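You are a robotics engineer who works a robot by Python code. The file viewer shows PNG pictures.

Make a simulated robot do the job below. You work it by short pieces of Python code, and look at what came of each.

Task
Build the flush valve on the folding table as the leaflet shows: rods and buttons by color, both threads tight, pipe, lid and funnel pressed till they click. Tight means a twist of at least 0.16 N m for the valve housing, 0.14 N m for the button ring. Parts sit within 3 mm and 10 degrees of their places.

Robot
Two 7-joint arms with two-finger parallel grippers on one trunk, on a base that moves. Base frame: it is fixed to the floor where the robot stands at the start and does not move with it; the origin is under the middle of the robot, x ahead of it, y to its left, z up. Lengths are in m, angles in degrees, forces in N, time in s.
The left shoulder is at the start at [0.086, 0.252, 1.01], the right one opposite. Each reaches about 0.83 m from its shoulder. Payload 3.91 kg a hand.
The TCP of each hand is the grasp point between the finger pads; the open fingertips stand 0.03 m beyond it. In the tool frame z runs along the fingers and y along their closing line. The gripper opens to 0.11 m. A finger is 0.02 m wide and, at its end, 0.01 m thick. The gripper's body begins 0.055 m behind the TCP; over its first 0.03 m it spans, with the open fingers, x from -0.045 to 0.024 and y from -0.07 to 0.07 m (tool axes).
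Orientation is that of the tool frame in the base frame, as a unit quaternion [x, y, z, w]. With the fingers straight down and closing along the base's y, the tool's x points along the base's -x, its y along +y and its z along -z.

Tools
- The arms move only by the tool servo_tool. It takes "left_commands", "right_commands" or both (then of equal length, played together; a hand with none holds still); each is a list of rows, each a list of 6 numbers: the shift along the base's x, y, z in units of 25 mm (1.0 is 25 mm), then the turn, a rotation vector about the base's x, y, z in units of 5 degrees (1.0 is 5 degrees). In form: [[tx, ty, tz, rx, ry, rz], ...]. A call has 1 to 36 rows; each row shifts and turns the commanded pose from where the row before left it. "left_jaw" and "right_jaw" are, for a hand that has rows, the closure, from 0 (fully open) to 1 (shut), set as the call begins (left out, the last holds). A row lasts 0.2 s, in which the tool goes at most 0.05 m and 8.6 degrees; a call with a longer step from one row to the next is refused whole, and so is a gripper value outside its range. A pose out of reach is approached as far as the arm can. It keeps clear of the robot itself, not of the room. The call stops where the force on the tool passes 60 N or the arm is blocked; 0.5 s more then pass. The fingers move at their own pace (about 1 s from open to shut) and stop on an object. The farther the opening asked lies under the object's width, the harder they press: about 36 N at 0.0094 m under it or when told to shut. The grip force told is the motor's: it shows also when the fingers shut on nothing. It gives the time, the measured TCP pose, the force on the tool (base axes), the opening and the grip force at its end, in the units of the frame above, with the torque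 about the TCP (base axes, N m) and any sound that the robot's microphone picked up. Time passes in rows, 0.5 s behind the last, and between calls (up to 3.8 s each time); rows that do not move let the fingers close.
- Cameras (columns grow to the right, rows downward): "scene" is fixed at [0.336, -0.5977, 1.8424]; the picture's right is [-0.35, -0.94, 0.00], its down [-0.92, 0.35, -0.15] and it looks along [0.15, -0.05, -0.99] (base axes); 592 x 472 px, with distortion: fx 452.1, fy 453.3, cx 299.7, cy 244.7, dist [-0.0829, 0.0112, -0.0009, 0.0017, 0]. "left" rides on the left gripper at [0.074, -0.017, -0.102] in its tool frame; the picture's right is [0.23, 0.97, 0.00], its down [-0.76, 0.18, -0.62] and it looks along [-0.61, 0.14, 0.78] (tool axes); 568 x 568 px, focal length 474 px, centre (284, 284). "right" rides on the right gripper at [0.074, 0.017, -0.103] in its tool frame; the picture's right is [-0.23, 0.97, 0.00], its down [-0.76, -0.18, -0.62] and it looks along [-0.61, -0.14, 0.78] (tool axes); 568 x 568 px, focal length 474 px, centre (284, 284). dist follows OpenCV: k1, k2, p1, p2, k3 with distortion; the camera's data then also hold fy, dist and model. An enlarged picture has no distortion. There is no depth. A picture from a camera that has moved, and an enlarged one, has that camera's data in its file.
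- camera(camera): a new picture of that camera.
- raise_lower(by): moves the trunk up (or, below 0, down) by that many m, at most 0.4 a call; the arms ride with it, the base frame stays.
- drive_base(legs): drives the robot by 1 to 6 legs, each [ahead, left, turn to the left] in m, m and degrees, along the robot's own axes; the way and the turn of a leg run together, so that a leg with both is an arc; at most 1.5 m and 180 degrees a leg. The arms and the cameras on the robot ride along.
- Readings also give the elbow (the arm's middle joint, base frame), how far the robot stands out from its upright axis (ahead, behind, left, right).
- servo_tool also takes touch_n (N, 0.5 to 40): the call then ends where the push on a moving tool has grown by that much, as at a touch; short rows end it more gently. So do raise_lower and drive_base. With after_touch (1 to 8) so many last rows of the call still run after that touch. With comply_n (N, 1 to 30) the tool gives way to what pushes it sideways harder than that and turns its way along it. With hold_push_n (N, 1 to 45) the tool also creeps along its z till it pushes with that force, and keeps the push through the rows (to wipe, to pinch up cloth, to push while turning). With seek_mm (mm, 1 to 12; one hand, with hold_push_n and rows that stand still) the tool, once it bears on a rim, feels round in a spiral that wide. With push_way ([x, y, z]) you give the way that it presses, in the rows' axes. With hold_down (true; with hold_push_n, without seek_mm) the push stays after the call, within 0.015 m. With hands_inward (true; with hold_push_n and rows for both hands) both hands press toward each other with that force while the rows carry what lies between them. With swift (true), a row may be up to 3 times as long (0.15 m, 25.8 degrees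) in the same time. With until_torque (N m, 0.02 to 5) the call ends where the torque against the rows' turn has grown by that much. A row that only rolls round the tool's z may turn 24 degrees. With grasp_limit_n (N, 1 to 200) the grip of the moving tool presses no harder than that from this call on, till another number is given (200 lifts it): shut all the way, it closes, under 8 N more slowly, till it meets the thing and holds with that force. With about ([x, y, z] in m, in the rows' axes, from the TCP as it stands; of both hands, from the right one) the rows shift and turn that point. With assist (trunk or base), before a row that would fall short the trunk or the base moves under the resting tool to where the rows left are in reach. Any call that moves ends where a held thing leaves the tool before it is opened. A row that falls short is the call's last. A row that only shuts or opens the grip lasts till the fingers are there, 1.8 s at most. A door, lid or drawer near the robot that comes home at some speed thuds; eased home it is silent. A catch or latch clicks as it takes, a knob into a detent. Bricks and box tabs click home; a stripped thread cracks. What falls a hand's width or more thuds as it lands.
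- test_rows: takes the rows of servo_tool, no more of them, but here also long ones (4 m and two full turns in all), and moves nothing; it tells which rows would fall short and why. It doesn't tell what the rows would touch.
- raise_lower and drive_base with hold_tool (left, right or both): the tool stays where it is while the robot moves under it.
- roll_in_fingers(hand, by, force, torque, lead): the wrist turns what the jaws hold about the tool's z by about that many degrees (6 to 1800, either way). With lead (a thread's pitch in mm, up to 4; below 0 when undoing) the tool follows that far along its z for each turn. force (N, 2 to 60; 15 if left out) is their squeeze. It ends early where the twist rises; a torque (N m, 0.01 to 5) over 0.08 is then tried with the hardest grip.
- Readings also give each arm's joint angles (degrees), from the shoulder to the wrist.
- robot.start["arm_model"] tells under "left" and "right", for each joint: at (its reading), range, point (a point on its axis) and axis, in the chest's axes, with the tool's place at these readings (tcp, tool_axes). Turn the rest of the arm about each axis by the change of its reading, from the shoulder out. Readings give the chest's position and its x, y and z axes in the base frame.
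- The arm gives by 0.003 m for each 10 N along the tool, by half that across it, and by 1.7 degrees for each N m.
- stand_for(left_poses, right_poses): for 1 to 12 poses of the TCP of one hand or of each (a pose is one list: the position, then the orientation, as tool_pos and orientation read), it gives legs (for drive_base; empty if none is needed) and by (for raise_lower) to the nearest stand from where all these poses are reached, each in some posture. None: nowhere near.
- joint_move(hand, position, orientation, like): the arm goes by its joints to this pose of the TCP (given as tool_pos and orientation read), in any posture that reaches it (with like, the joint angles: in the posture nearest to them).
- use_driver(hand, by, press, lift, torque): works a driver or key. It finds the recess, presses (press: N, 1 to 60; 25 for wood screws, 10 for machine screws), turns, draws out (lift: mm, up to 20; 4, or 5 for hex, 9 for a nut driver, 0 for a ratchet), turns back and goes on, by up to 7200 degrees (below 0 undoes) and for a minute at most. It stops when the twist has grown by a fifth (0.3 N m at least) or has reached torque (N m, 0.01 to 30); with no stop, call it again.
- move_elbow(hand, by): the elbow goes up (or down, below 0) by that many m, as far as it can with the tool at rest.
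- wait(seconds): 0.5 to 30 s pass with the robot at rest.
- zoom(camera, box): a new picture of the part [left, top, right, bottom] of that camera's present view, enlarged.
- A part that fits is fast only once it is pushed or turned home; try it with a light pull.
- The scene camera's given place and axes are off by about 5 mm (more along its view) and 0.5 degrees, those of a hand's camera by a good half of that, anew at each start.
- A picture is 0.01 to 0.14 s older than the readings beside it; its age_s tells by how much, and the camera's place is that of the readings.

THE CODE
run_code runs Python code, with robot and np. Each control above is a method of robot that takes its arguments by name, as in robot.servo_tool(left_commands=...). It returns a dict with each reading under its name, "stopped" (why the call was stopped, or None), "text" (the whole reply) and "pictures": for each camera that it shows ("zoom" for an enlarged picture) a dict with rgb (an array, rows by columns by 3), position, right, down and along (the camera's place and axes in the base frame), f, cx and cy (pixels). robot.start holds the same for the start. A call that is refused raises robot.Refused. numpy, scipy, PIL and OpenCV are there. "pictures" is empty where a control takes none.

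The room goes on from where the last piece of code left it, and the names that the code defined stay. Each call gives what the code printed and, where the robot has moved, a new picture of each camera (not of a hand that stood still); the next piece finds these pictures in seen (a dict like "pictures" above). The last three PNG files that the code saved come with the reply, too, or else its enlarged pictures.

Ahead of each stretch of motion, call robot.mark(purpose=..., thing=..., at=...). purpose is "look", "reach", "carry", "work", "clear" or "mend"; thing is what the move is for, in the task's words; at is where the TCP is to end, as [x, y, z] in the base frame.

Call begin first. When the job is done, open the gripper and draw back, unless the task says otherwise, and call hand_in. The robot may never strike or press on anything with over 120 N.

Request:
begin()

```text
The code runs in /workdir/runs/start0.
clock: 0.0
left_tool_pos: [0.4236, -0.0838, 1.0704]
left_orientation: [0.0, 1.0, 0.0, 0.0]
left_ft_force: [0.2, 1.8, -1.0]
left_torque: [-0.04, 0.03, -0.01]
left_gripper_width: 0.11
left_grasp_force: 0.0
left_joint angles: [143.1, -5.9, -65.5, 77.1, -76.2, 115.1, -90.1]
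left_elbow: [0.3927, 0.1898, 1.1236]
right_tool_pos: [0.3649, -0.4273, 1.0788]
right_orientation: [-0.001, 1.0, 0.0, 0.0]
right_ft_force: [-0.7, 0.2, 0.1]
right_torque: [-0.01, -0.01, 0.01]
right_gripper_width: 0.11
right_grasp_force: 0.1
right_joint angles: [42.0, 117.3, 21.0, 109.8, 126.2, -104.3, 28.0]
right_elbow: [0.0958, -0.5449, 1.1755]
trunk travel left (down, up): [-0.27, 0.244]
robot x, y, heading: [0.0002, 0.0006, 0.2]
stands out: [0.482, 0.319, 0.312, 0.621]
chest position: [0.0689, -0.0004, 1.0212]
chest axes: [[0.8174, 0.0, -0.576], [0.0, 1.0, 0.0], [0.576, 0.0, 0.8174]]
at 0 s; pictures: scene, right, left
```

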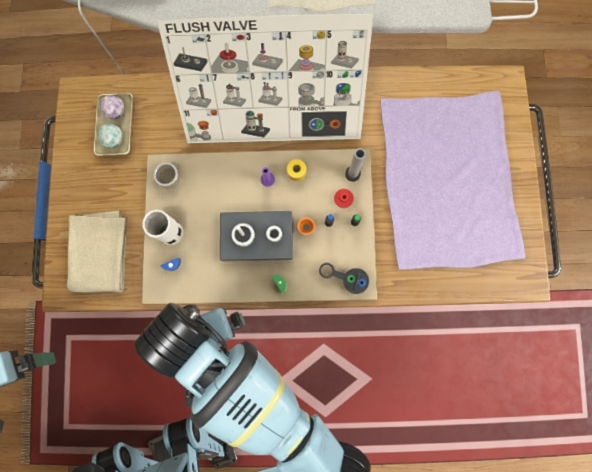

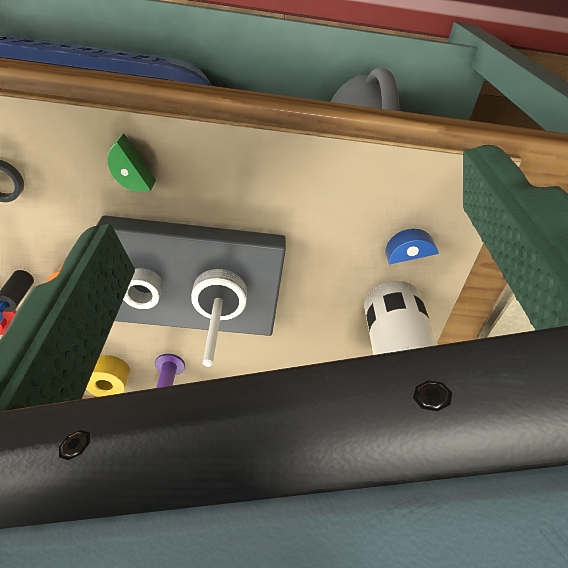

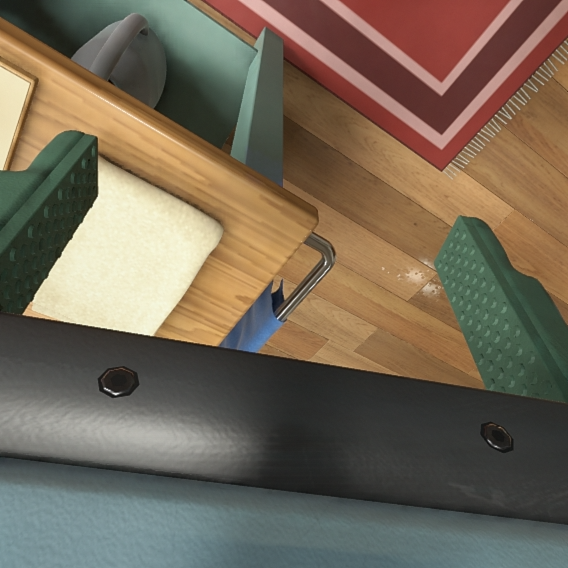

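```python
print(robot.start.keys())
print(robot.start['text'])
print(robot.start['arm_model'])
from PIL import Image
def save(p, name):
    Image.fromarray(np.asarray(p['rgb']).astype(np.uint8)).save(name)
r = robot.zoom(camera='scene', box=[160,10,380,150])
p=r['pictures']['zoom']; print({k:v for k,v in p.items() if k!='rgb'}, p['rgb'].shape); print(r['text'])
save(p,'a.png')
r = robot.zoom(camera='scene', box=[140,140,380,310])
p=r['pictures']['zoom']; save(p,'b.png')
```

```text
dict_keys(['stopped', 'text', 'clock', 'left_tool_pos', 'left_orientation', 'left_ft_force', 'left_torque', 'left_gripper_width', 'left_grasp_force', 'left_joint angles', 'left_elbow', 'right_tool_pos', 'right_orientation', 'right_ft_force', 'right_torque', 'right_gripper_width', 'right_grasp_force', 'right_joint angles', 'right_elbow', 'trunk travel left (down, up)', 'robot x, y, heading', 'stands out', 'chest position', 'chest axes', 'pictures', 'arm_model'])
clock: 0.0
left_tool_pos: [0.4236, -0.0838, 1.0704]
left_orientation: [0.0, 1.0, 0.0, 0.0]
left_ft_force: [0.2, 1.8, -1.0]
left_torque: [-0.04, 0.03, -0.01]
left_gripper_width: 0.11
left_grasp_force: 0.0
left_joint angles: [143.1, -5.9, -65.5, 77.1, -76.2, 115.1, -90.1]
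left_elbow: [0.3927, 0.1898, 1.1236]
right_tool_pos: [0.3649, -0.4273, 1.0788]
right_orientation: [-0.001, 1.0, 0.0, 0.0]
right_ft_force: [-0.7, 0.2, 0.1]
right_torque: [-0.01, -0.01, 0.01]
right_gripper_width: 0.11
right_grasp_force: 0.1
right_joint angles: [42.0, 117.3, 21.0, 109.8, 126.2, -104.3, 28.0]
right_elbow: [0.0958, -0.5449, 1.1755]
trunk travel left (down, up): [-0.27, 0.244]
robot x, y, heading: [0.0002, 0.0006, 0.2]
stands out: [0.482, 0.319, 0.312, 0.621]
chest position: [0.0689, -0.0004, 1.0212]
chest axes: [[0.8174, 0.0, -0.576], [0.0, 1.0, 0.0], [0.576, 0.0, 0.8174]]
{'left': {'at': [143.09, -5.86, -65.51, 77.06, -76.17, 115.13, -90.07], 'range': [[-66.0, 170.0], [-23.0, 147.0], [-147.0, 147.0], [2.0, 144.0], [-164.0, 164.0], [-115.0, 115.0], [-172.0, 172.0]], 'point': [[0.02, 0.182, 0.0], [0.02, 0.252, 0.0], [0.0796, 0.2418, 0.0794], [0.2072, 0.1909, 0.27], [0.2033, 0.105, 0.3263], [0.1524, -0.0841, 0.3991], [0.1841, -0.0841, 0.3541]], 'axis': [[0.0, -1.0, 0.0], [-0.7996, 0.0, 0.6006], [-0.5974, 0.102, -0.7954], [0.7022, -0.4124, -0.5803], [0.2436, 0.9051, -0.3484], [0.8174, 0.0017, 0.576], [-0.576, 0.0004, 0.8174]], 'slides': [False, False, False, False, False, False, False], 'tcp': [0.2619, -0.0842, 0.2437], 'tool_axes': [[-0.8174, -0.0005, -0.576], [-0.0002, 1.0, -0.0006], [0.576, -0.0004, -0.8174]]}, 'right': {'at': [41.96, 117.27, 20.99, 109.79, 126.19, -104.27, 28.0], 'range': [[-66.0, 170.0], [-23.0, 147.0], [-147.0, 147.0], [2.0, 144.0], [-164.0, 164.0], [-115.0, 115.0], [-172.0, 172.0]], 'point': [[0.02, -0.182, 0.0], [0.02, -0.252, 0.0], [-0.0106, -0.3407, 0.034], [-0.0675, -0.5429, 0.1392], [-0.0165, -0.5215, 0.2259], [0.0998, -0.4264, 0.371], [0.1315, -0.4264, 0.3261]], 'axis': [[0.0, -1.0, 0.0], [-0.7437, 0.0, -0.6685], [-0.3063, -0.8888,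 0.3408], [-0.8212, 0.4278, 0.3777], [0.5567, 0.4554, 0.6947], [0.3838, -0.8828, 0.2711], [0.5768, -0.0001, -0.8169]], 'slides': [False, False, False, False, False, False, False], 'tcp': [0.2094, -0.4264, 0.2158], 'tool_axes': [[-0.8169, -0.0004, -0.5768], [-0.0002, 1.0, -0.0003], [0.5768, -0.0001, -0.8169]]}}
{'position': array([ 0.336 , -0.5977,  1.8424]), 'right': array([-0.3514, -0.9362,  0.    ]), 'down': array([-0.9249,  0.3471, -0.155 ]), 'along': array([ 0.1451, -0.0545, -0.9879]), 'f': 1182.4, 'cx': 377.6, 'cy': 677.4, 'age_s': 0.051} (476, 592, 3)
2.62 times; it has an f, cx and cy of its own
at 0 s; pictures: a.png, b.png
```

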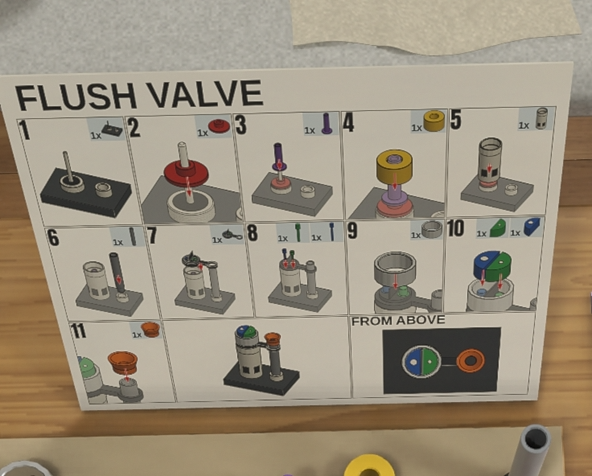

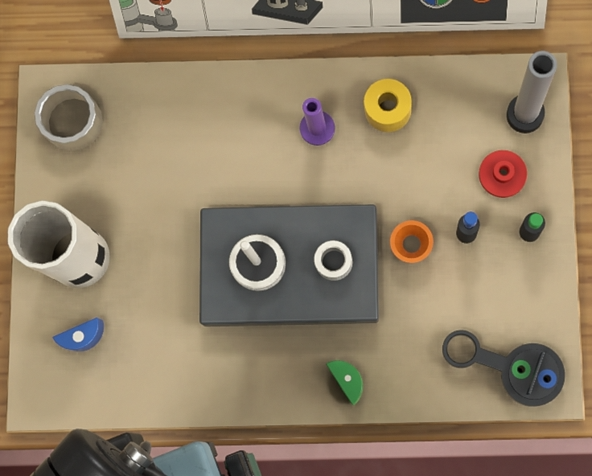

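```python
def Z(cam, box, name=None):
    r = robot.zoom(camera=cam, box=[int(b) for b in box])
    p=r['pictures']['zoom']
    if name: save(p,name)
    return p
Z('scene',[163,28,253,100],'a.png');Z('scene',[243,25,333,97],'b.png');Z('scene',[285,22,375,94],'c.png')
```

```text
at 0 s; pictures: a.png, b.png, c.png
```

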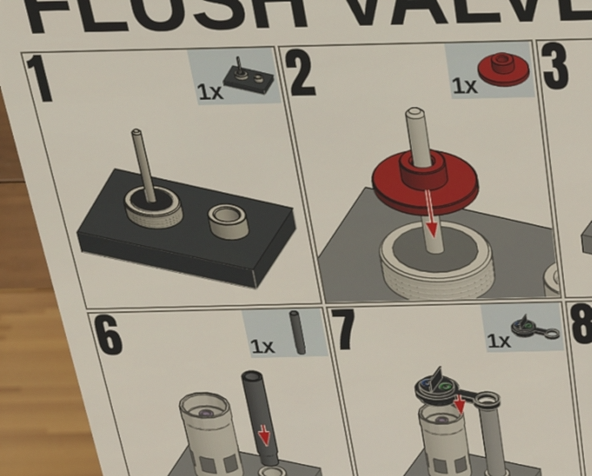

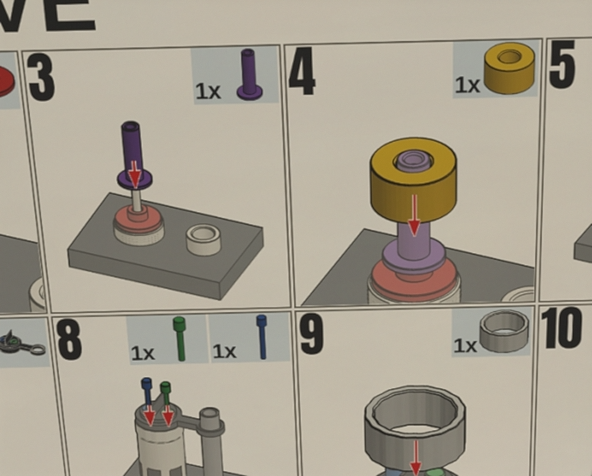

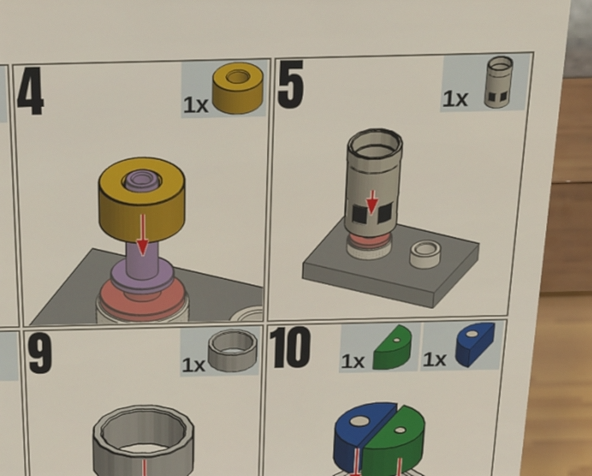

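```python
Z('scene',[170,70,260,145],'a.png');Z('scene',[230,68,320,143],'b.png');Z('scene',[282,66,372,141],'c.png')
```

```text
at 0 s; pictures: a.png, b.png, c.png
```

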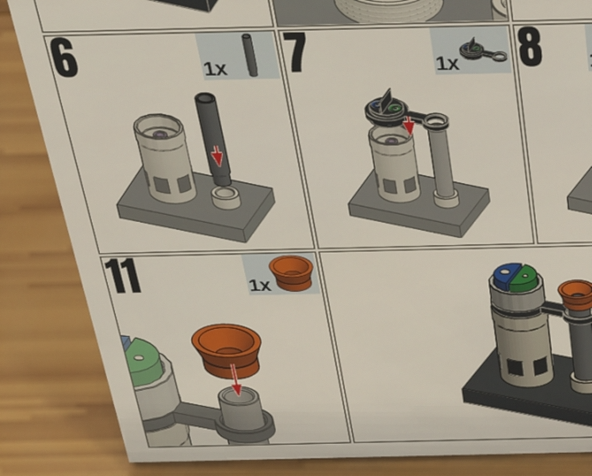

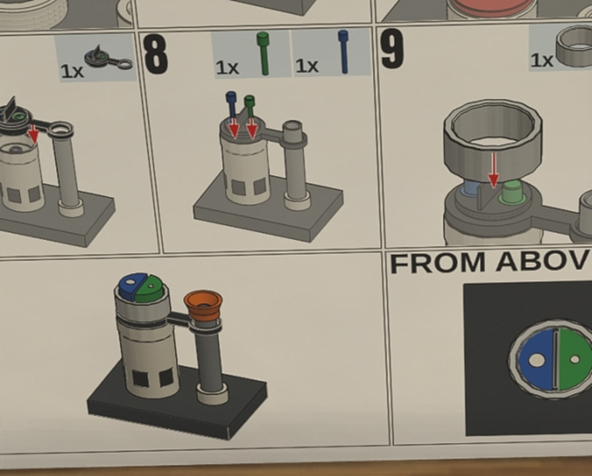

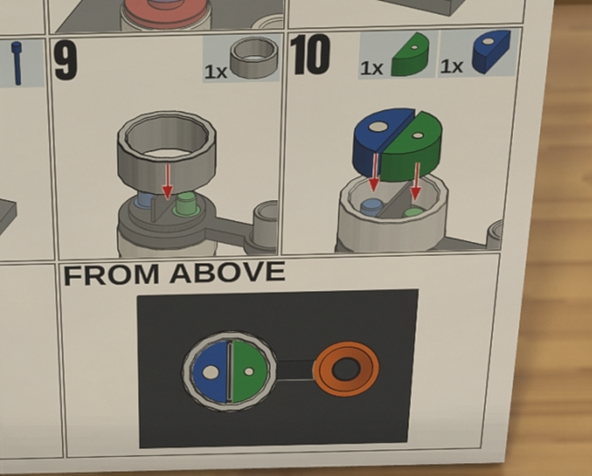

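```python
S={}
S['L1']=Z('scene',[135,150,225,222],'a.png');S['L2']=Z('scene',[135,205,225,277],'b.png');S['B']=Z('scene',[212,200,302,272],'c.png')
for k in S: print(k,{a:b for a,b in S[k].items() if a in('f','cx','cy')},S[k]['rgb'].shape)
```

```text
L1 {'f': 2895.7, 'cx': 1072.2, 'cy': 617.8} (476, 592, 3)
L2 {'f': 2906.7, 'cx': 1073.5, 'cy': 261.8} (476, 592, 3)
B {'f': 2960.6, 'cx': 576.9, 'cy': 294.9} (476, 592, 3)
at 0 s; pictures: a.png, b.png, c.png
```

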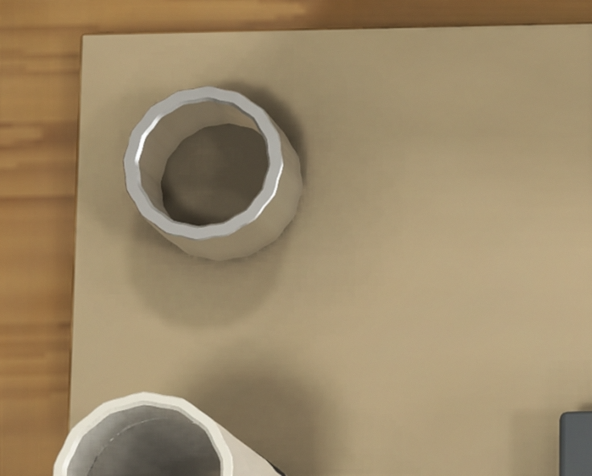

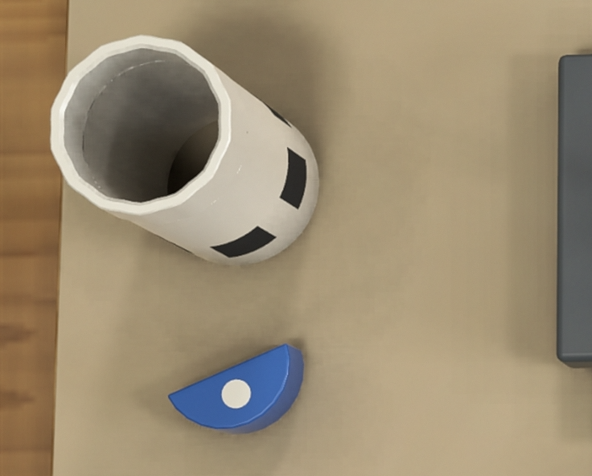

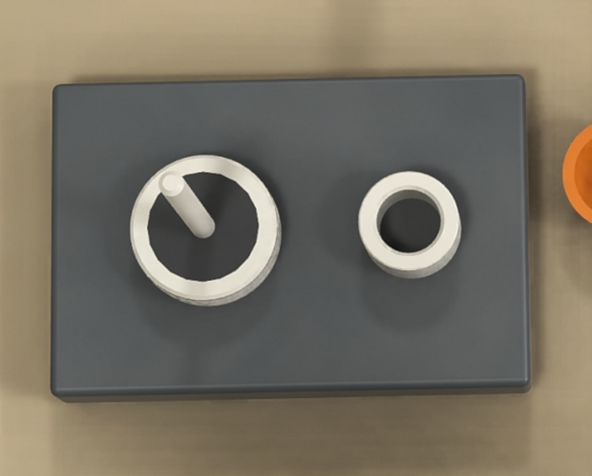

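```python
S['R1']=Z('scene',[245,145,335,217],'a.png');S['R2']=Z('scene',[290,143,380,215],'b.png');S['R3']=Z('scene',[288,180,378,252],'c.png')
for k in S: print(k,{a:b for a,b in S[k].items() if a in('f','cx','cy')},S[k]['rgb'].shape)
```

```text
L1 {'f': 2895.7, 'cx': 1072.2, 'cy': 617.8} (476, 592, 3)
L2 {'f': 2906.7, 'cx': 1073.5, 'cy': 261.8} (476, 592, 3)
B {'f': 2960.6, 'cx': 576.9, 'cy': 294.9} (476, 592, 3)
R1 {'f': 2957.7, 'cx': 360.2, 'cy': 655.4} (476, 592, 3)
R2 {'f': 2957.7, 'cx': 63.8, 'cy': 668.3} (476, 592, 3)
R3 {'f': 2966.3, 'cx': 76.8, 'cy': 426.4} (476, 592, 3)
at 0 s; pictures: a.png, b.png, c.png
```

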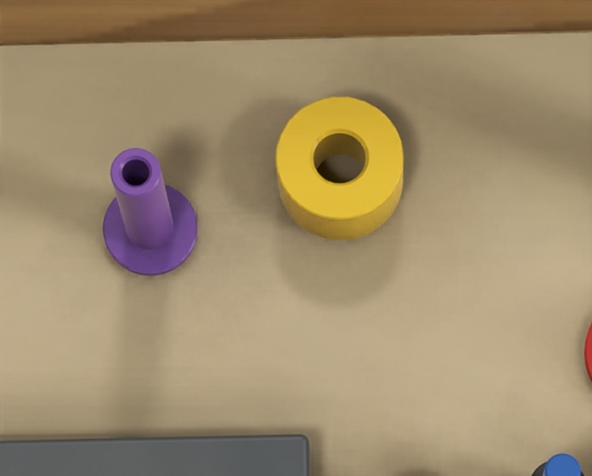

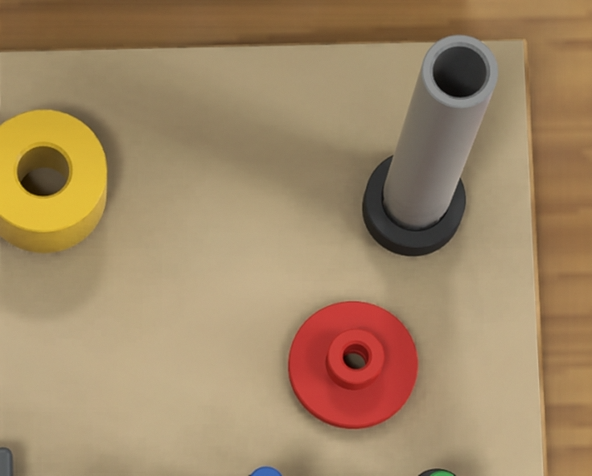

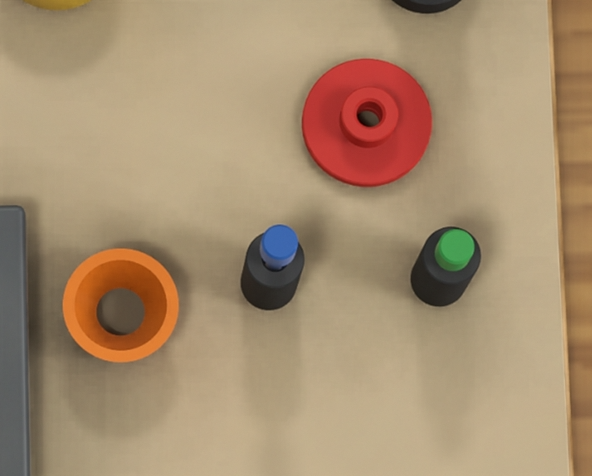

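```python
S['R4']=Z('scene',[290,235,380,307],'a.png');S['G']=Z('scene',[240,240,330,312],'b.png')
H0={}
H0['full']=robot.start['pictures']['right']
H0['B']=Z('right',[90,205,300,415],'c.png')
print({a:b for a,b in H0['B'].items() if a!='rgb'})
```

```text
{'position': array([ 0.2915, -0.4092,  1.1797]), 'right': array([2.260e-01, 9.741e-01, 6.000e-04]), 'down': array([ 0.7608, -0.1769,  0.6244]), 'along': array([ 0.6083, -0.1407, -0.7811]), 'f': 1282.5, 'cx': 524.7, 'cy': 213.7, 'age_s': 0.032}
at 0 s; pictures: a.png, b.png, c.png
```

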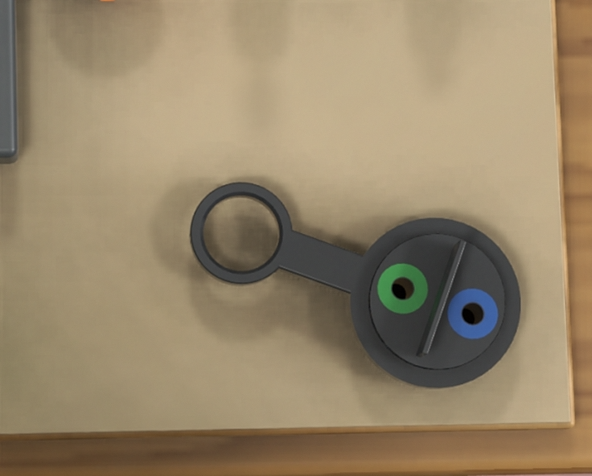

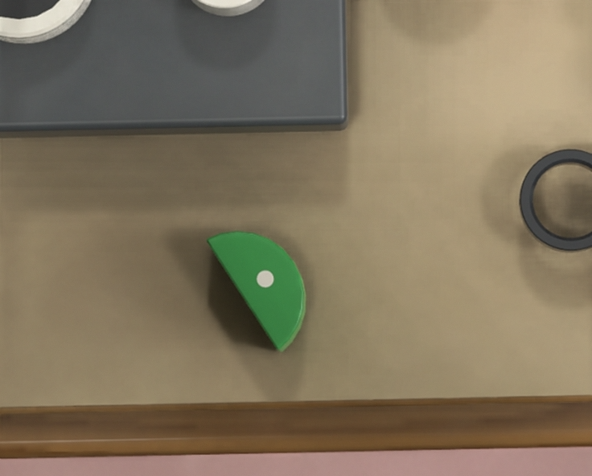

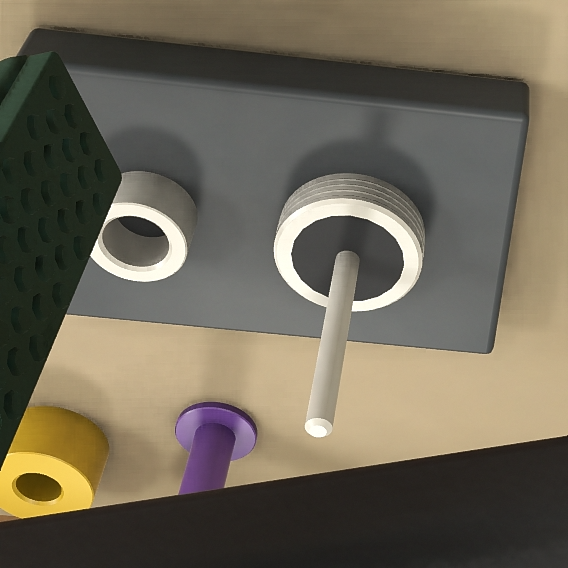

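```python
H0['H']=Z('right',[330,215,480,365],'a.png');H0['G']=Z('right',[0,110,170,280],'b.png');H0['R']=Z('right',[0,250,200,450],'c.png')
for k in H0: print(k,{a:b for a,b in H0[k].items() if a in('f','cx','cy')},H0[k]['rgb'].shape)
def ray(p,u,v):
    d=np.array(p['along'])+np.array(p['right'])*(u-p['cx'])/p['f']+np.array(p['down'])*(v-p['cy'])/p.get('fy',p['f'])
    return np.array(p['position'],float),d/np.linalg.norm(d)
def onz(p,u,v,z):
    o,d=ray(p,u,v); return o+d*(z-o[2])/d[2]
def tri(*obs):
    A=np.zeros((3,3));b=np.zeros(3);R=[]
    for p,u,v in obs:
        o,d=ray(p,u,v);M=np.eye(3)-np.outer(d,d);A+=M;b+=M@o;R.append((o,M))
    x=np.linalg.solve(A,b)
    return x,[round(1000*np.linalg.norm(M@(x-o)),2) for o,M in R]
def proj(p,X):
    X=np.asarray(X,float)-np.array(p['position']);z=X@np.array(p['along'])
    return np.stack([p['cx']+p['f']*(X@np.array(p['right']))/z,p['cy']+p.get('fy',p['f'])*(X@np.array(p['down']))/z],-1)
np.set_printoptions(precision=4,suppress=True)
print('pin top',tri((S['B'],171,183),(H0['B'],319,428)))
print('seat ctr',tri((S['B'],203,227),(H0['B'],348.5,255)))
print('socket top',tri((S['B'],409,220),(H0['B'],137,242)))
print('base corner far-left top',tri((S['B'],54,87),(H0['B'],492,351)))
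print('base corner near-left top',tri((S['B'],52,393),(H0['B'],526,119)))
print('yellow top',tri((S['R1'],340,157),(H0['B'],40,487)))
```

```text
full {'f': 474.1, 'cx': 284.0, 'cy': 284.0} (568, 568, 3)
B {'f': 1282.5, 'cx': 524.7, 'cy': 213.7} (568, 568, 3)
H {'f': 1795.4, 'cx': -174.2, 'cy': 261.3} (568, 568, 3)
G {'f': 1584.2, 'cx': 948.9, 'cy': 581.4} (568, 568, 3)
R {'f': 1346.6, 'cx': 806.6, 'cy': 96.6} (568, 568, 3)
pin top (array([ 0.5527, -0.5366,  0.9232]), [np.float64(5.11), np.float64(5.11)])
seat ctr (array([ 0.5531, -0.5368,  0.8439]), [np.float64(5.41), np.float64(5.41)])
socket top (array([ 0.5311, -0.6045,  0.8437]), [np.float64(5.13), np.float64(5.13)])
base corner far-left top (array([ 0.62  , -0.5034,  0.833 ]), [np.float64(5.61), np.float64(5.61)])
base corner near-left top (array([ 0.5188, -0.4673,  0.8337]), [np.float64(6.22), np.float64(6.22)])
yellow top (array([ 0.6586, -0.7072,  0.829 ]), [np.float64(4.05), np.float64(4.05)])
at 0 s; pictures: a.png, b.png, c.png
```

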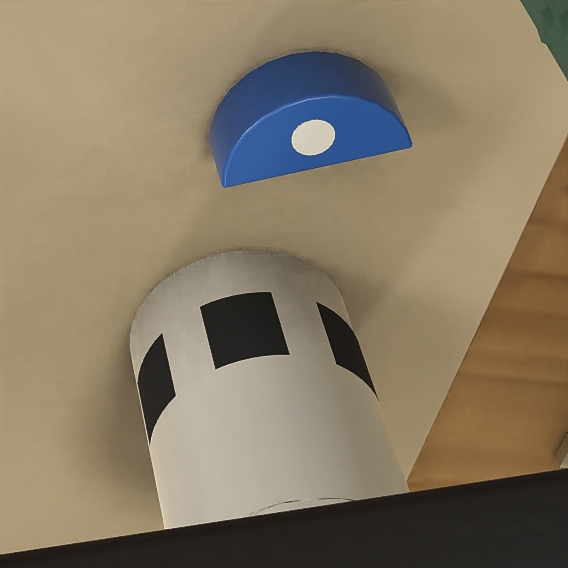

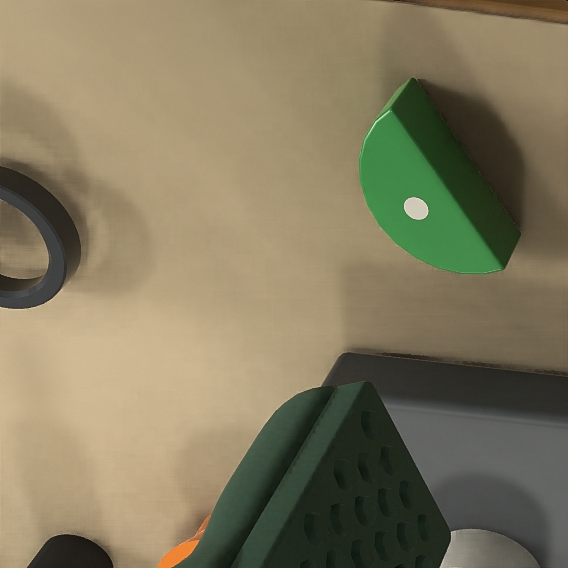

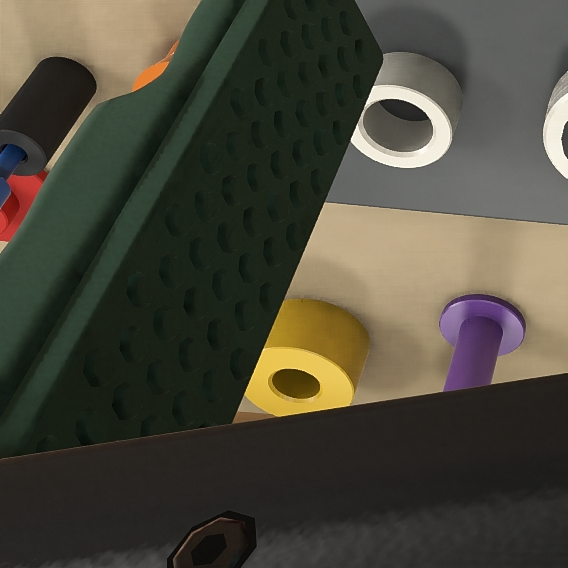

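```python
import cv2
from scipy.spatial.transform import Rotation as Rot
from scipy.optimize import least_squares
sc0=robot.start['pictures']['scene']
print({a:b for a,b in sc0.items() if a!='rgb'})
def und(u,v):
    K=np.array([[452.1,0,299.7],[0,453.3,244.7],[0,0,1]]);D=np.array([-0.0829,0.0112,-0.0009,0.0017,0])
    q=cv2.undistortPoints(np.array([[[u,v]]],float),K,D,P=K)[0,0];return q
print('blue dot',tri((S['L2'],236,393),(H0['H'],313,137)))
print('green dot',tri((S['G'],265,279),(H0['G'],416,208)))
print('blue c1',tri((S['L2'],168,397),(H0['H'],412,146)))
print('blue c2',tri((S['L2'],287,344),(H0['H'],224,187)))
print('green c1',tri((S['G'],208,240),(H0['G'],504,269)))
print('green c2',tri((S['G'],280,349),(H0['G'],390,110)))
print('purple flange',tri((S['R1'],150,227),(H0['B'],216,432)))
print('mat corner',tri((sc0,*und(143,303)),(H0['full'],520,158)))
zt=0.805
for n,(u,v) in dict(nl=(43,310),nr=(550,301),fl=(60,67),fr=(525,66),mnl=(143,303),mnr=(377,299),mfl=(147,155),mfr=(371,149),lfl=(186,144),lfr=(361,140)).items():
    print(n,onz(sc0,*und(u,v),zt))
for n,(k,u,v,z) in dict(red=('R3',367,122,zt),purple=('R1',150,228,zt),yellow=('R1',340,177,zt),housing=('L2',236,182,zt),pipe=('R2',413,207,zt),lid=('R4',435,302,zt+.01),lidring=('R4',241,232,zt+.01),rb=('R3',269,281,zt),rg=('R3',439,278,zt),ring=('L1',224,186,zt),funnel=('R3',121,305,zt+.02)).items():
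    print(n,onz(S[k],u,v,z))
```

```text
{'position': array([ 0.336 , -0.5977,  1.8424]), 'right': array([-0.3514, -0.9362,  0.    ]), 'down': array([-0.9249,  0.3471, -0.155 ]), 'along': array([ 0.1451, -0.0545, -0.9879]), 'f': 452.1, 'cx': 299.7, 'cy': 244.7, 'fy': 453.3, 'dist': array([-0.0829,  0.0112, -0.0009,  0.0017,  0.    ]), 'model': 'radial', 'age_s': 0.051}
blue dot (array([ 0.5428, -0.3594,  0.8416]), [np.float64(5.92), np.float64(5.92)])
green dot (array([ 0.426 , -0.5797,  0.8142]), [np.float64(5.12), np.float64(5.12)])
blue c1 (array([ 0.5487, -0.3379,  0.8445]), [np.float64(5.62), np.float64(5.62)])
blue c2 (array([ 0.5539, -0.3804,  0.839 ]), [np.float64(6.28), np.float64(6.28)])
green c1 (array([ 0.4458, -0.5652,  0.8154]), [np.float64(5.69), np.float64(5.69)])
green c2 (array([ 0.402 , -0.5763,  0.8107]), [np.float64(5.33), np.float64(5.33)])
purple flange (array([ 0.6647, -0.6354,  0.8078]), [np.float64(4.3), np.float64(4.3)])
mat corner (array([ 0.4835, -0.2708,  0.83  ]), [np.float64(5.77), np.float64(5.77)])
nl [ 0.555  -0.0369  0.805 ]
nr [ 0.1586 -1.1549  0.805 ]
fl [ 1.1384 -0.2378  0.805 ]
fr [ 0.718  -1.3563  0.805 ]
mnl [ 0.4882 -0.2687  0.805 ]
mnr [ 0.3089 -0.7763  0.805 ]
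mfl [ 0.8249 -0.3844  0.805 ]
mfr [ 0.6462 -0.8979  0.805 ]
lfl [ 0.8169 -0.4827  0.805 ]
lfr [ 0.6759 -0.8838  0.805 ]
red [ 0.5555 -0.7916  0.805 ]
purple [ 0.6623 -0.6387  0.805 ]
yellow [ 0.6561 -0.71    0.805 ]
housing [ 0.6226 -0.3807  0.805 ]
pipe [ 0.6028 -0.8336  0.805 ]
lid [ 0.364  -0.7456  0.815 ]
lidring [ 0.4103 -0.6915  0.815 ]
rb [ 0.5134 -0.7376  0.805 ]
rg [ 0.4931 -0.7948  0.805 ]
ring [ 0.751  -0.4171  0.805 ]
funnel [ 0.5202 -0.6834  0.825 ]
at 0 s; pictures: none, as the robot has not moved
```

```python
TH=np.radians(-19.5)
Fv=np.array([np.cos(TH),np.sin(TH),0]);Lv=np.array([-np.sin(TH),np.cos(TH),0]);Uv=np.array([0,0,1.])
def T2B(f,l,z): return f*Fv+l*Lv+z*Uv
def B2T(x): x=np.asarray(x); return np.array([x@Fv,x@Lv,x[2]])
def Rdown(yaw):  # yaw deg: heading of the tool's -x (where the hand camera looks)
    return Rot.from_euler('z',yaw,degrees=True)*Rot.from_quat([0,1,0,0])
def pose(x,yaw): return list(map(float,x))+list(map(float,Rdown(yaw).as_quat()))
y0=-19.5
rp=[pose([.5555,-.7916,.84],y0),pose([.662,-.639,.87],y0),pose([.656,-.71,.84],y0),pose([.603,-.834,.93],y0),pose([.603,-.834,1.02],y0),pose([.364,-.7456,.84],y0),pose([.553,-.537,1.08],y0),pose([.553,-.537,.87],y0),pose([.426,-.58,.84],y0)]
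lp=[pose([.6226,-.38,.92],y0),pose([.751,-.417,.84],y0),pose([.543,-.36,.84],y0),pose([.553,-.537,1.08],y0),pose([.553,-.537,.92],y0)]
r=robot.stand_for(left_poses=lp,right_poses=rp);print(r['text'])
r=robot.stand_for(right_poses=rp+lp[:3]);print(r['text'])
AM=robot.start['arm_model']
def fk(hand,q):
    m=AM[hand];R=np.eye(3);t=np.zeros(3);pts=[]
    for i in range(7):
        a=np.array(m['axis'][i]);a=a/np.linalg.norm(a);p=np.array(m['point'][i])
        pts.append(R@p+t)
        Ri=Rot.from_rotvec(a*np.radians(q[i]-m['at'][i])).as_matrix()
        t=R@(p-Ri@p)+t;R=R@Ri
    return R@np.array(m['tcp'])+t,R@np.array(m['tool_axes']).T,pts
st=robot.start
for h in('left','right'):
    p,R,pts=fk(h,st[h+'_joint angles'])
    for nm,C in (('rows',np.array(st['chest axes']).T),('cols',np.array(st['chest axes']))):
        print(h,nm,C@p+st['chest position'],C@pts[3]+st['chest position'],'\n',C@R,'\n',C@R.T)
    p,R,pts=fk(h,np.zeros(7));print(p,np.array(pts))
```

```text
legs: [[0.3, -0.3, 0.0], [0.0, 0.0, -30.0]]
by: 0.2
legs: [[0.225, -0.225, 0.0]]
by: 0.2
left rows [ 0.423  -0.085   1.0695] [0.3937 0.1903 1.1226] 
 [[-0.9999  0.0011  0.0009]
 [ 0.0011  1.     -0.0007]
 [-0.0009 -0.0007 -0.9999]] 
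 [[-0.3355  0.0005 -0.942 ]
 [ 0.0013  1.      0.0001]
 [ 0.942  -0.0012 -0.3355]]
left cols [ 0.1425 -0.085   1.371 ] [0.0827 0.1903 1.3612] 
 [[-0.3355  0.001   0.942 ]
 [ 0.0011  1.     -0.0007]
 [-0.942   0.0008 -0.3355]] 
 [[-0.9999  0.0013 -0.0009]
 [ 0.0013  1.      0.0001]
 [ 0.0009  0.0001 -0.9999]]
[ 0.0201  0.252  -0.8302] [[ 0.02    0.182   0.    ]
 [ 0.02    0.252   0.    ]
 [ 0.02    0.252  -0.0998]
 [ 0.05    0.252  -0.3328]
 [ 0.0201  0.252  -0.4311]
 [ 0.02    0.252  -0.6401]
 [ 0.0201  0.252  -0.6951]]
right rows [ 0.3642 -0.4267  1.0773] [ 0.0938 -0.5432  1.174 ] 
 [[-1.     -0.0005  0.0012]
 [-0.0006  1.     -0.0008]
 [-0.0012 -0.0008 -1.    ]] 
 [[-0.3353 -0.001  -0.9421]
 [ 0.      1.     -0.001 ]
 [ 0.9421 -0.0003 -0.3353]]
right cols [ 0.1154 -0.4267  1.3181] [-0.0667 -0.5432  1.096 ] 
 [[-0.3353  0.0006  0.9421]
 [-0.0006  1.     -0.0008]
 [-0.9421 -0.0008 -0.3353]] 
 [[-1.     -0.     -0.0012]
 [ 0.      1.     -0.001 ]
 [ 0.0012 -0.001  -1.    ]]
[ 0.0199 -0.2521 -0.83  ] [[ 0.02   -0.182   0.    ]
 [ 0.02   -0.252   0.    ]
 [ 0.02   -0.252  -0.0998]
 [ 0.0499 -0.252  -0.3328]
 [ 0.0199 -0.252  -0.4312]
 [ 0.0199 -0.252  -0.64  ]
 [ 0.0199 -0.252  -0.695 ]]
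at 0 s; pictures: scene
```

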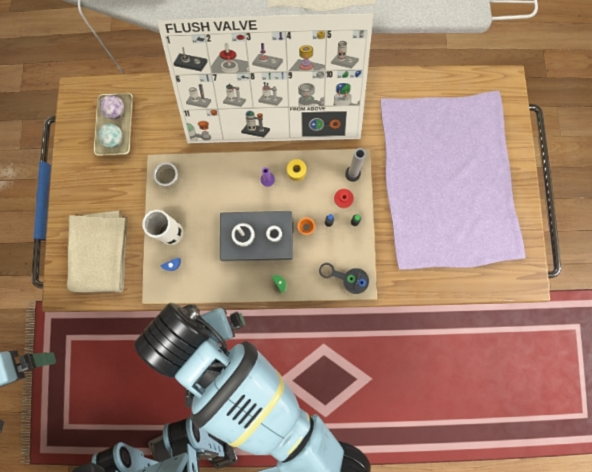

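```python
L0=robot.start['pictures']['left']
print('leg foot',B2T(onz(L0,267,28,0.0)), B2T(onz(L0,283,36,0.0)))
print('table corner', B2T(onz(L0,316,215,0.80)), B2T(tri((sc0,*und(43,310)),(L0,316,215))[0]))
print('leg foot r',B2T(onz(H0['full'],457,23,0.0)),B2T(onz(H0['full'],478,30,0.0)))
print(tri((H0['full'],457,23),(L0,267,28)))
for z in (0.0,0.1,0.15,0.2,0.3): print(z,B2T(onz(H0['full'],150,3,z)),B2T(onz(H0['full'],440,38,z)),B2T(onz(L0,200,8,z)))
r=robot.test_rows(right_commands=[[12,0,8,0,0,0]]);print(r['text'])
r=robot.test_rows(right_commands=[[16,7,-4,0,0,0]]);print(r['text'])
r=robot.test_rows(right_commands=[[14,7,-9.6,0,0,0]]);print(r['text'])
print(r.keys())
for x in (0.62,0.64,0.66,0.68,0.70,0.72):
  for z in (0.84,0.95,1.05):
    r=robot.stand_for(right_poses=[pose([x,-.252,z],0)]);print(x,z,r['text'].replace('\n',' '))
```

```text
leg foot [0.562  0.1045 0.    ] [0.5564 0.1428 0.    ]
table corner [0.5305 0.1629 0.8   ] [0.537  0.167  0.7818]
leg foot r [0.571  0.1154 0.    ] [0.5792 0.1667 0.    ]
(array([ 0.5633, -0.0905,  0.0345]), [np.float64(5.05), np.float64(5.05)])
0.0 [ 0.6081 -0.557   0.    ] [0.6043 0.0876 0.    ] [ 0.6072 -0.0375  0.    ]
0.1 [ 0.5914 -0.5342  0.1   ] [0.588  0.0557 0.1   ] [ 0.5863 -0.0325  0.1   ]
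0.15 [ 0.5831 -0.5228  0.15  ] [0.5798 0.0397 0.15  ] [ 0.5758 -0.03    0.15  ]
0.2 [ 0.5748 -0.5115  0.2   ] [0.5716 0.0238 0.2   ] [ 0.5654 -0.0275  0.2   ]
0.3 [ 0.5581 -0.4887  0.3   ] [ 0.5553 -0.0081  0.3   ] [ 0.5445 -0.0226  0.3   ]
right hand would fall short: row 1 (row 1: joint 2, 6 at its end (1 is at the shoulder); short by 0.148 m and 0.0 degrees; no clear posture reaches the last pose from here; it does with the base 0.2 m ahead and 0.0 to the left and the trunk moved by 0.15; with assist the robot looks for a place from which the rows are in reach)
right hand would fall short: row 1 (row 1: joint 2 at its end (1 is at the shoulder); short by 0.138 m and 0.0 degrees; no clear posture reaches the last pose from here; it does with the base 0.2 m ahead and 0.0 to the left; with assist the robot looks for a place from which the rows are in reach)
right hand would fall short: row 1 (row 1: joint 2 at its end (1 is at the shoulder); short by 0.076 m and 0.0 degrees; another posture of the arm reaches the last pose; with assist the robot looks for a place from which the rows are in reach)
dict_keys(['stopped', 'text', 'right hand would fall short', 'pictures'])
0.62 0.84 legs: [[0.075, 0.0, 0.0]] by: 0.0
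0.62 0.95 legs: [[0.075, 0.0, 0.0]] by: 0.0
0.62 1.05 legs: [[0.075, 0.0, 0.0]] by: 0.0
0.64 0.84 legs: [[0.075, 0.0, 0.0]] by: 0.0
0.64 0.95 legs: [[0.075, 0.0, 0.0]] by: 0.0
0.64 1.05 legs: [[0.075, 0.0, 0.0]] by: 0.1
0.66 0.84 legs: [[0.075, 0.0, 0.0]] by: 0.0
0.66 0.95 legs: [[0.075, 0.0, 0.0]] by: 0.0
0.66 1.05 legs: [[0.15, 0.0, 0.0]] by: 0.0
0.68 0.84 legs: [[0.075, 0.0, 0.0]] by: 0.0
0.68 0.95 legs: [[0.15, 0.0, 0.0]] by: 0.0
0.68 1.05 legs: [[0.15, 0.0, 0.0]] by: 0.0
0.7 0.84 legs: [[0.15, 0.0, 0.0]] by: 0.0
0.7 0.95 legs: [[0.15, 0.0, 0.0]] by: 0.0
0.7 1.05 legs: [[0.15, 0.0, 0.0]] by: 0.0
0.72 0.84 legs: [[0.15, 0.0, 0.0]] by: 0.0
0.72 0.95 legs: [[0.15, 0.0, 0.0]] by: 0.0
0.72 1.05 legs: [[0.225, 0.0, 0.0]] by: 0.0
at 0 s; pictures: scene
```

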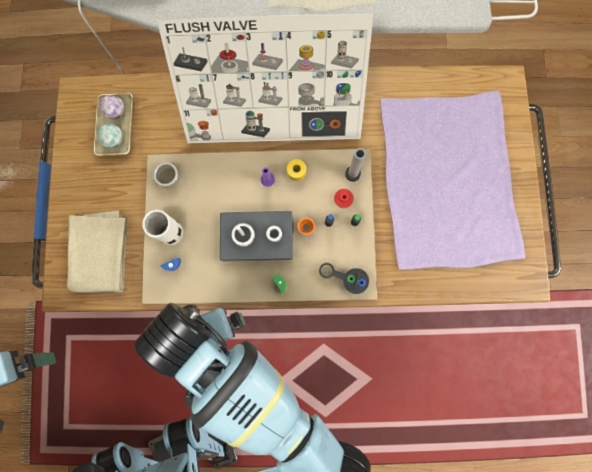

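```python
robot.mark(purpose='reach',thing='red seal of the flush valve',at=[0.5555,-0.7916,0.84])
r=robot.raise_lower(by=0.15,hold_tool='both');print(r['text'])
```

```text
clock: 2.8
left_tool_pos: [0.424, -0.0845, 1.0693]
left_orientation: [0.0, 1.0, 0.0, -0.001]
left_ft_force: [0.2, 0.2, 0.5]
left_torque: [-0.01, -0.02, -0.01]
left_gripper_width: 0.11
left_grasp_force: 0.0
left_joint angles: [120.5, -1.3, -78.2, 86.7, -85.0, 101.9, -90.9]
left_elbow: [0.3899, 0.2151, 1.1951]
right_tool_pos: [0.3647, -0.4277, 1.0772]
right_orientation: [-0.001, 1.0, 0.0, -0.001]
right_ft_force: [0.0, -0.1, -0.9]
right_torque: [0.01, 0.04, 0.03]
right_gripper_width: 0.11
right_grasp_force: 0.1
right_joint angles: [24.4, 108.4, 9.9, 120.7, 110.5, -88.4, 32.1]
right_elbow: [0.0894, -0.5663, 1.2653]
trunk travel left (down, up): [-0.42, 0.094]
robot x, y, heading: [0.0002, 0.0006, 0.2]
stands out: [0.477, 0.284, 0.309, 0.643]
chest position: [0.0409, -0.0001, 1.1646]
chest axes: [[0.9066, 0.0, -0.422], [0.0, 1.0, 0.0], [0.422, 0.0, 0.9066]]
at 3 s; pictures: scene
```

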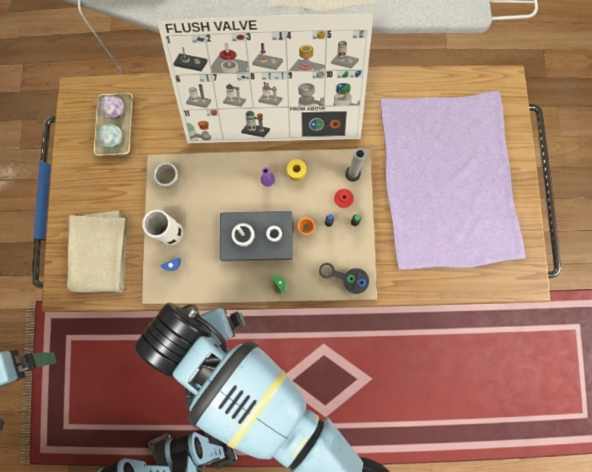

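```python
pb=Z('scene',[40,340,300,472],'a.png');print({a:b for a,b in pb.items() if a!='rgb'},pb['rgb'].shape)
for z in (0,0.2,0.4,0.6,0.8):
    print(z,[proj(pb,[x,0,z]).round(0) for x in (0,0.1,0.2,0.3)])
```

```text
{'position': array([ 0.336 , -0.5977,  1.8424]), 'right': array([-0.3514, -0.9362,  0.    ]), 'down': array([-0.9249,  0.3471, -0.155 ]), 'along': array([ 0.1451, -0.0545, -0.9879]), 'f': 974.1, 'cx': 591.3, 'cy': -85.9, 'age_s': 0.086} (476, 592, 3)
0 [array([344., 364.]), array([326., 309.]), array([309., 255.]), array([292., 202.])]
0.2 [array([312., 403.]), array([293., 340.]), array([274., 279.]), array([255., 219.])]
0.4 [array([271., 452.]), array([249., 380.]), array([228., 309.]), array([207., 240.])]
0.6 [array([216., 518.]), array([191., 433.]), array([167., 350.]), array([143., 269.])]
0.8 [array([138., 612.]), array([109., 508.]), array([ 81., 407.]), array([ 54., 309.])]
at 3 s; pictures: a.png
```

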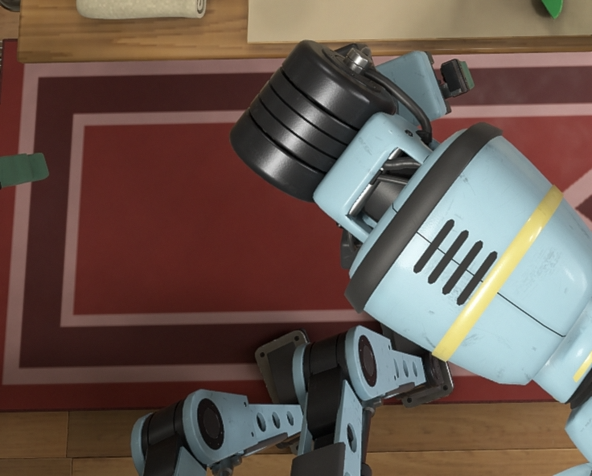

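```python
def chest_of(r):
    return np.array(r['chest position']),np.array(r['chest axes']).T
def ik(hand,pos,Rm,cp,C,q0,w=1e-3,qref=None):
    m=AM[hand];rg=np.array(m['range']);pl=C.T@(np.array(pos)-cp);Rl=C.T@Rm
    mid=rg.mean(1);half=(rg[:,1]-rg[:,0])/2
    def f(q):
        p,R,_=fk(hand,q)
        reg=((q-mid)/half)**3 if qref is None else (q-qref)/100
        return np.r_[(p-pl),0.2*Rot.from_matrix(R@Rl.T).as_rotvec(),w*reg]
    s=least_squares(f,np.clip(q0,rg[:,0]+.1,rg[:,1]-.1),bounds=(rg[:,0],rg[:,1]),x_scale=50,max_nfev=60)
    return s.x,np.linalg.norm(s.fun[:6]),np.min(np.minimum(s.x-rg[:,0],rg[:,1]-s.x))
cp0,C0=chest_of(r)
RP=dict(red=(.788,-.561,.84),purple=(.838,-.381,.87),yellow=(.856,-.45,.84),pipe=(.847,-.585,.98),lid=(.592,-.581,.85),green=(.595,-.405,.84),pinlo=(.70,-.322,.87),pinhi=(.70,-.322,1.05))
LP=dict(hous=(.714,-.151,.92),ring=(.847,-.142,.84),blue=(.63,-.157,.84),pinlo=(.70,-.322,.93),pinhi=(.70,-.322,1.06))
qR=np.array(r['right_joint angles']);qL=np.array(r['left_joint angles'])
for Fb,Lb in ((.27,-.30),(.30,-.30)):
    Rz=Rot.from_euler('z',-19.5,degrees=True).as_matrix();cp=T2B(Fb,Lb,0)+Rz@cp0;C=Rz@C0
    print(Fb,Lb)
    for h,P,q0 in(('right',RP,qR),('left',LP,qL)):
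        for n,x in P.items():
            q,e,mg=ik(h,T2B(*x),Rdown(-19.5).as_matrix(),cp,C,q0,w=3e-3);print('  ',h,n,q.round(0),round(e,4),round(mg))
```

```text
0.27 -0.3
   right red [-54. 140.  51.  95.  97. -58.  51.] 0.0001 7
   right purple [-66. 147.  76.  95.  86. -63.  63.] 0.0685 0
   right yellow [-66. 147.  71.  87.  89. -63.  54.] 0.043 0
   right pipe [-45. 140.  60.  83. 108. -76.  37.] 0.0001 7
   right lid [-38. 124.  31. 137.  72. -55.  80.] 0.0001 7
   right green [-66. 147.  65. 131.  72. -69. 101.] 0.0125 0
   right pinlo [-66. 147.  75. 117.  81. -64.  85.] 0.0705 0
   right pinhi [-53. 147.  90. 116. 101. -79.  84.] 0.063 0
   left hous [ 116.   38.  -99.  114.  -93.   82. -105.] 0.0 30
   left ring [ 106.   26.  -98.   76.  -95.   77. -129.] 0.0 38
   left blue [ 104.   40. -103.  126. -109.   79.  -91.] 0.0 18
   left pinlo [ 119.   10. -100.   99.  -88.   80.  -92.] 0.0 33
   left pinhi [133.  10. -94.  97. -73.  87. -95.] 0.0 28
0.3 -0.3
   right red [-52. 138.  49. 103.  94. -57.  56.] 0.0001 9
   right purple [-66. 147.  76.  99.  86. -65.  67.] 0.057 0
   right yellow [-66. 147.  71.  91.  88. -65.  58.] 0.0292 0
   right pipe [-42. 137.  57.  92. 107. -74.  41.] 0.0001 10
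   right lid [-37. 123.  28. 143.  67. -56.  84.] 0.0001 1
   right green [-66. 147.  64. 136.  69. -69. 106.] 0.0154 0
   right pinlo [-66. 147.  75. 121.  80. -64.  89.] 0.067 0
   right pinhi [-52. 147.  90. 120. 102. -79.  88.] 0.0592 0
   left hous [ 116.   40.  -99.  120.  -94.   82. -100.] 0.0 24
   left ring [ 106.   30.  -99.   85.  -97.   76. -123.] 0.0 39
   left blue [ 103.   40. -104.  132. -111.   80.  -86.] 0.0 12
   left pinlo [ 119.   10. -100.  105.  -89.   80.  -86.] 0.0 33
   left pinhi [133.  11. -93. 103. -72.  86. -89.] 0.0 29
at 3 s; pictures: none, as the robot has not moved
```

```python
for Fb,Lb in ((.26,-.32),(.28,-.32)):
    Rz=Rot.from_euler('z',-19.5,degrees=True).as_matrix();cp=T2B(Fb,Lb,0)+Rz@cp0;C=Rz@C0
    print(Fb,Lb)
    for h,P,q0 in(('right',RP,np.array([100,35,90,100,95,-80,100.])),('left',LP,qL)):
        for n,x in P.items():
            q,e,mg=ik(h,T2B(*x),Rdown(-19.5).as_matrix(),cp,C,q0,w=3e-3);print('  ',h,n,q.round(0),round(e,4),round(mg), B2T(cp+C@fk(h,q)[2][3]))
q,e,mg=ik('right',T2B(*RP['pinlo']),Rdown(30).as_matrix(),cp,C,np.array([100,35,90,100,95,-80,100.]),w=3e-3);print(q.round(0))
q,e,mg=ik('left',T2B(*RP['pinlo']),Rdown(-70).as_matrix(),cp,C,qL,w=3e-3);print(q.round(0))
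```

```text
0.26 -0.32
   right red [134. -23. 147.  87.  63.  50. 136.] 0.0268 0 [ 0.6232 -0.4572  1.2333]
   right purple [119. -23. 147.  36.  48.  76. 172.] 0.0745 0 [ 0.6328 -0.4572  1.1544]
   right yellow [121. -23. 147.  47.  45.  66. 172.] 0.0395 0 [ 0.6327 -0.4572  1.165 ]
   right pipe [147. -23. 145.  80.  49.  61. 148.] 0.0001 0 [ 0.5979 -0.4581  1.3007]
   right lid [170.  43. 147. 144. -48. -19. 172.] 0.1454 0 [ 0.4715 -0.8131  1.3303]
   right green [117. -15. 147. 144. -52. -99. 172.] 0.2794 0 [ 0.6449 -0.4998  1.1408]
   right pinlo [ 127.  -23.  147.  144.  -50. -101.  172.] 0.3567 0 [ 0.6302 -0.4572  1.1964]
   right pinhi [147. -23. 147. 144. -58. -95. 172.] 0.3815 0 [ 0.5963 -0.4572  1.303 ]
   left hous [ 115.   41.  -99.  112.  -93.   82. -108.] 0.0 32 [0.5895 0.1281 1.1536]
   left ring [ 106.   27.  -97.   74.  -95.   77. -132.] 0.0 38 [0.6239 0.0583 1.1036]
   left blue [ 103.   43. -101.  125. -109.   79.  -95.] 0.0 19 [0.5741 0.1393 1.0961]
   left pinlo [ 118.   13. -100.  100.  -88.   80.  -94.] 0.0 35 [ 0.6496 -0.0217  1.1713]
   left pinhi [133.  13. -95.  98. -73.  87. -97.] 0.0 28 [ 0.6346 -0.0203  1.2551]
0.28 -0.32
   right red [135. -23. 147.  91.  66.  50. 131.] 0.0345 0 [ 0.6419 -0.4572  1.2382]
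   right purple [127. -23. 147. 116. -32. -74. 172.] 0.3549 0 [ 0.6503 -0.4572  1.1955]
   right yellow [122. -23. 147.  49.  46.  67. 170.] 0.0527 0 [ 0.6526 -0.4572  1.1673]
   right pipe [150. -23. 147.  86.  48.  59. 146.] 0.0031 0 [ 0.6101 -0.4572  1.3141]
   right lid [170.  45. 147. 144. -48. -17. 172.] 0.1365 0 [ 0.489  -0.8172  1.3268]
   right green [ 114.  -14.  147.  144.  -53. -101.  172.] 0.2749 0 [ 0.6648 -0.5048  1.1246]
   right pinlo [ 125.  -23.  147.  144.  -50. -102.  172.] 0.3508 0 [ 0.6515 -0.4572  1.1845]
   right pinhi [145. -23. 147. 144. -60. -98. 172.] 0.3791 0 [ 0.6219 -0.4584  1.293 ]
   left hous [ 115.   42.  -99.  117.  -94.   82. -105.] 0.0 27 [0.6048 0.1345 1.1532]
   left ring [ 106.   30.  -98.   80.  -96.   76. -129.] 0.0 39 [0.6378 0.0724 1.1048]
   left blue [ 102.   44. -102.  129. -110.   80.  -92.] 0.0 15 [0.5908 0.1426 1.0935]
   left pinlo [ 119.   13. -100.  104.  -89.   80.  -90.] 0.0 35 [ 0.6692 -0.0194  1.1728]
   left pinhi [133.  14. -94. 102. -73.  87. -93.] 0.0 28 [ 0.6535 -0.0169  1.257 ]
[133. -23. 147. 133. -63. -88. 172.]
[ 112.   13. -103.  102.  -96.   77. -141.]
at 3 s; pictures: none, as the robot has not moved
```

```python
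qRn=np.array([110,35,-100,100,85,-80,80.])
for Fb,Lb in ((.25,-.32),):
    Rz=Rot.from_euler('z',-19.5,degrees=True).as_matrix();cp=T2B(Fb,Lb,0)+Rz@cp0;C=Rz@C0
    print(Fb,Lb)
    for h,P,q0 in(('right',RP,qRn),):
        for n,x in P.items():
            q,e,mg=ik(h,T2B(*x),Rdown(-19.5).as_matrix(),cp,C,q0,w=3e-3);print('  ',h,n,q.round(0),round(e,4),round(mg), B2T(cp+C@fk(h,q)[2][3]))
q,e,mg=ik('right',T2B(*RP['pinlo']),Rdown(30).as_matrix(),cp,C,qRn,w=3e-3);print(q.round(0))
print(T2B(.25,-.32,0))
```

```text
0.25 -0.32
   right red [101.  42. -91.  90.  79. -80.  49.] 0.0 35 [ 0.5694 -0.7707  1.0895]
   right purple [106.  12. -92.  66.  84. -83.  54.] 0.0 32 [ 0.6366 -0.611   1.1031]
   right yellow [102.  18. -90.  64.  81. -81.  46.] 0.0 34 [ 0.626  -0.6489  1.0833]
   right pipe [119.  38. -94.  77.  93. -89.  39.] 0.0 26 [ 0.5887 -0.7542  1.1727]
   right lid [ 92.  64. -90. 134.  69. -83.  71.] 0.0001 10 [ 0.4675 -0.8589  1.0906]
   right green [ 103.   29. -102.  124.   71.  -82.   97.] 0.0 20 [ 0.6055 -0.7087  1.0847]
   right pinlo [108.  13. -98.  96.  82. -81.  84.] 0.0 34 [ 0.6368 -0.6197  1.1121]
   right pinhi [130.  14. -93.  96. 104. -89.  82.] 0.0 26 [ 0.6289 -0.6224  1.2387]
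[108.  13. -98.  96.  82. -81.  34.]
[ 0.1288 -0.3851  0.    ]
at 3 s; pictures: none, as the robot has not moved
```

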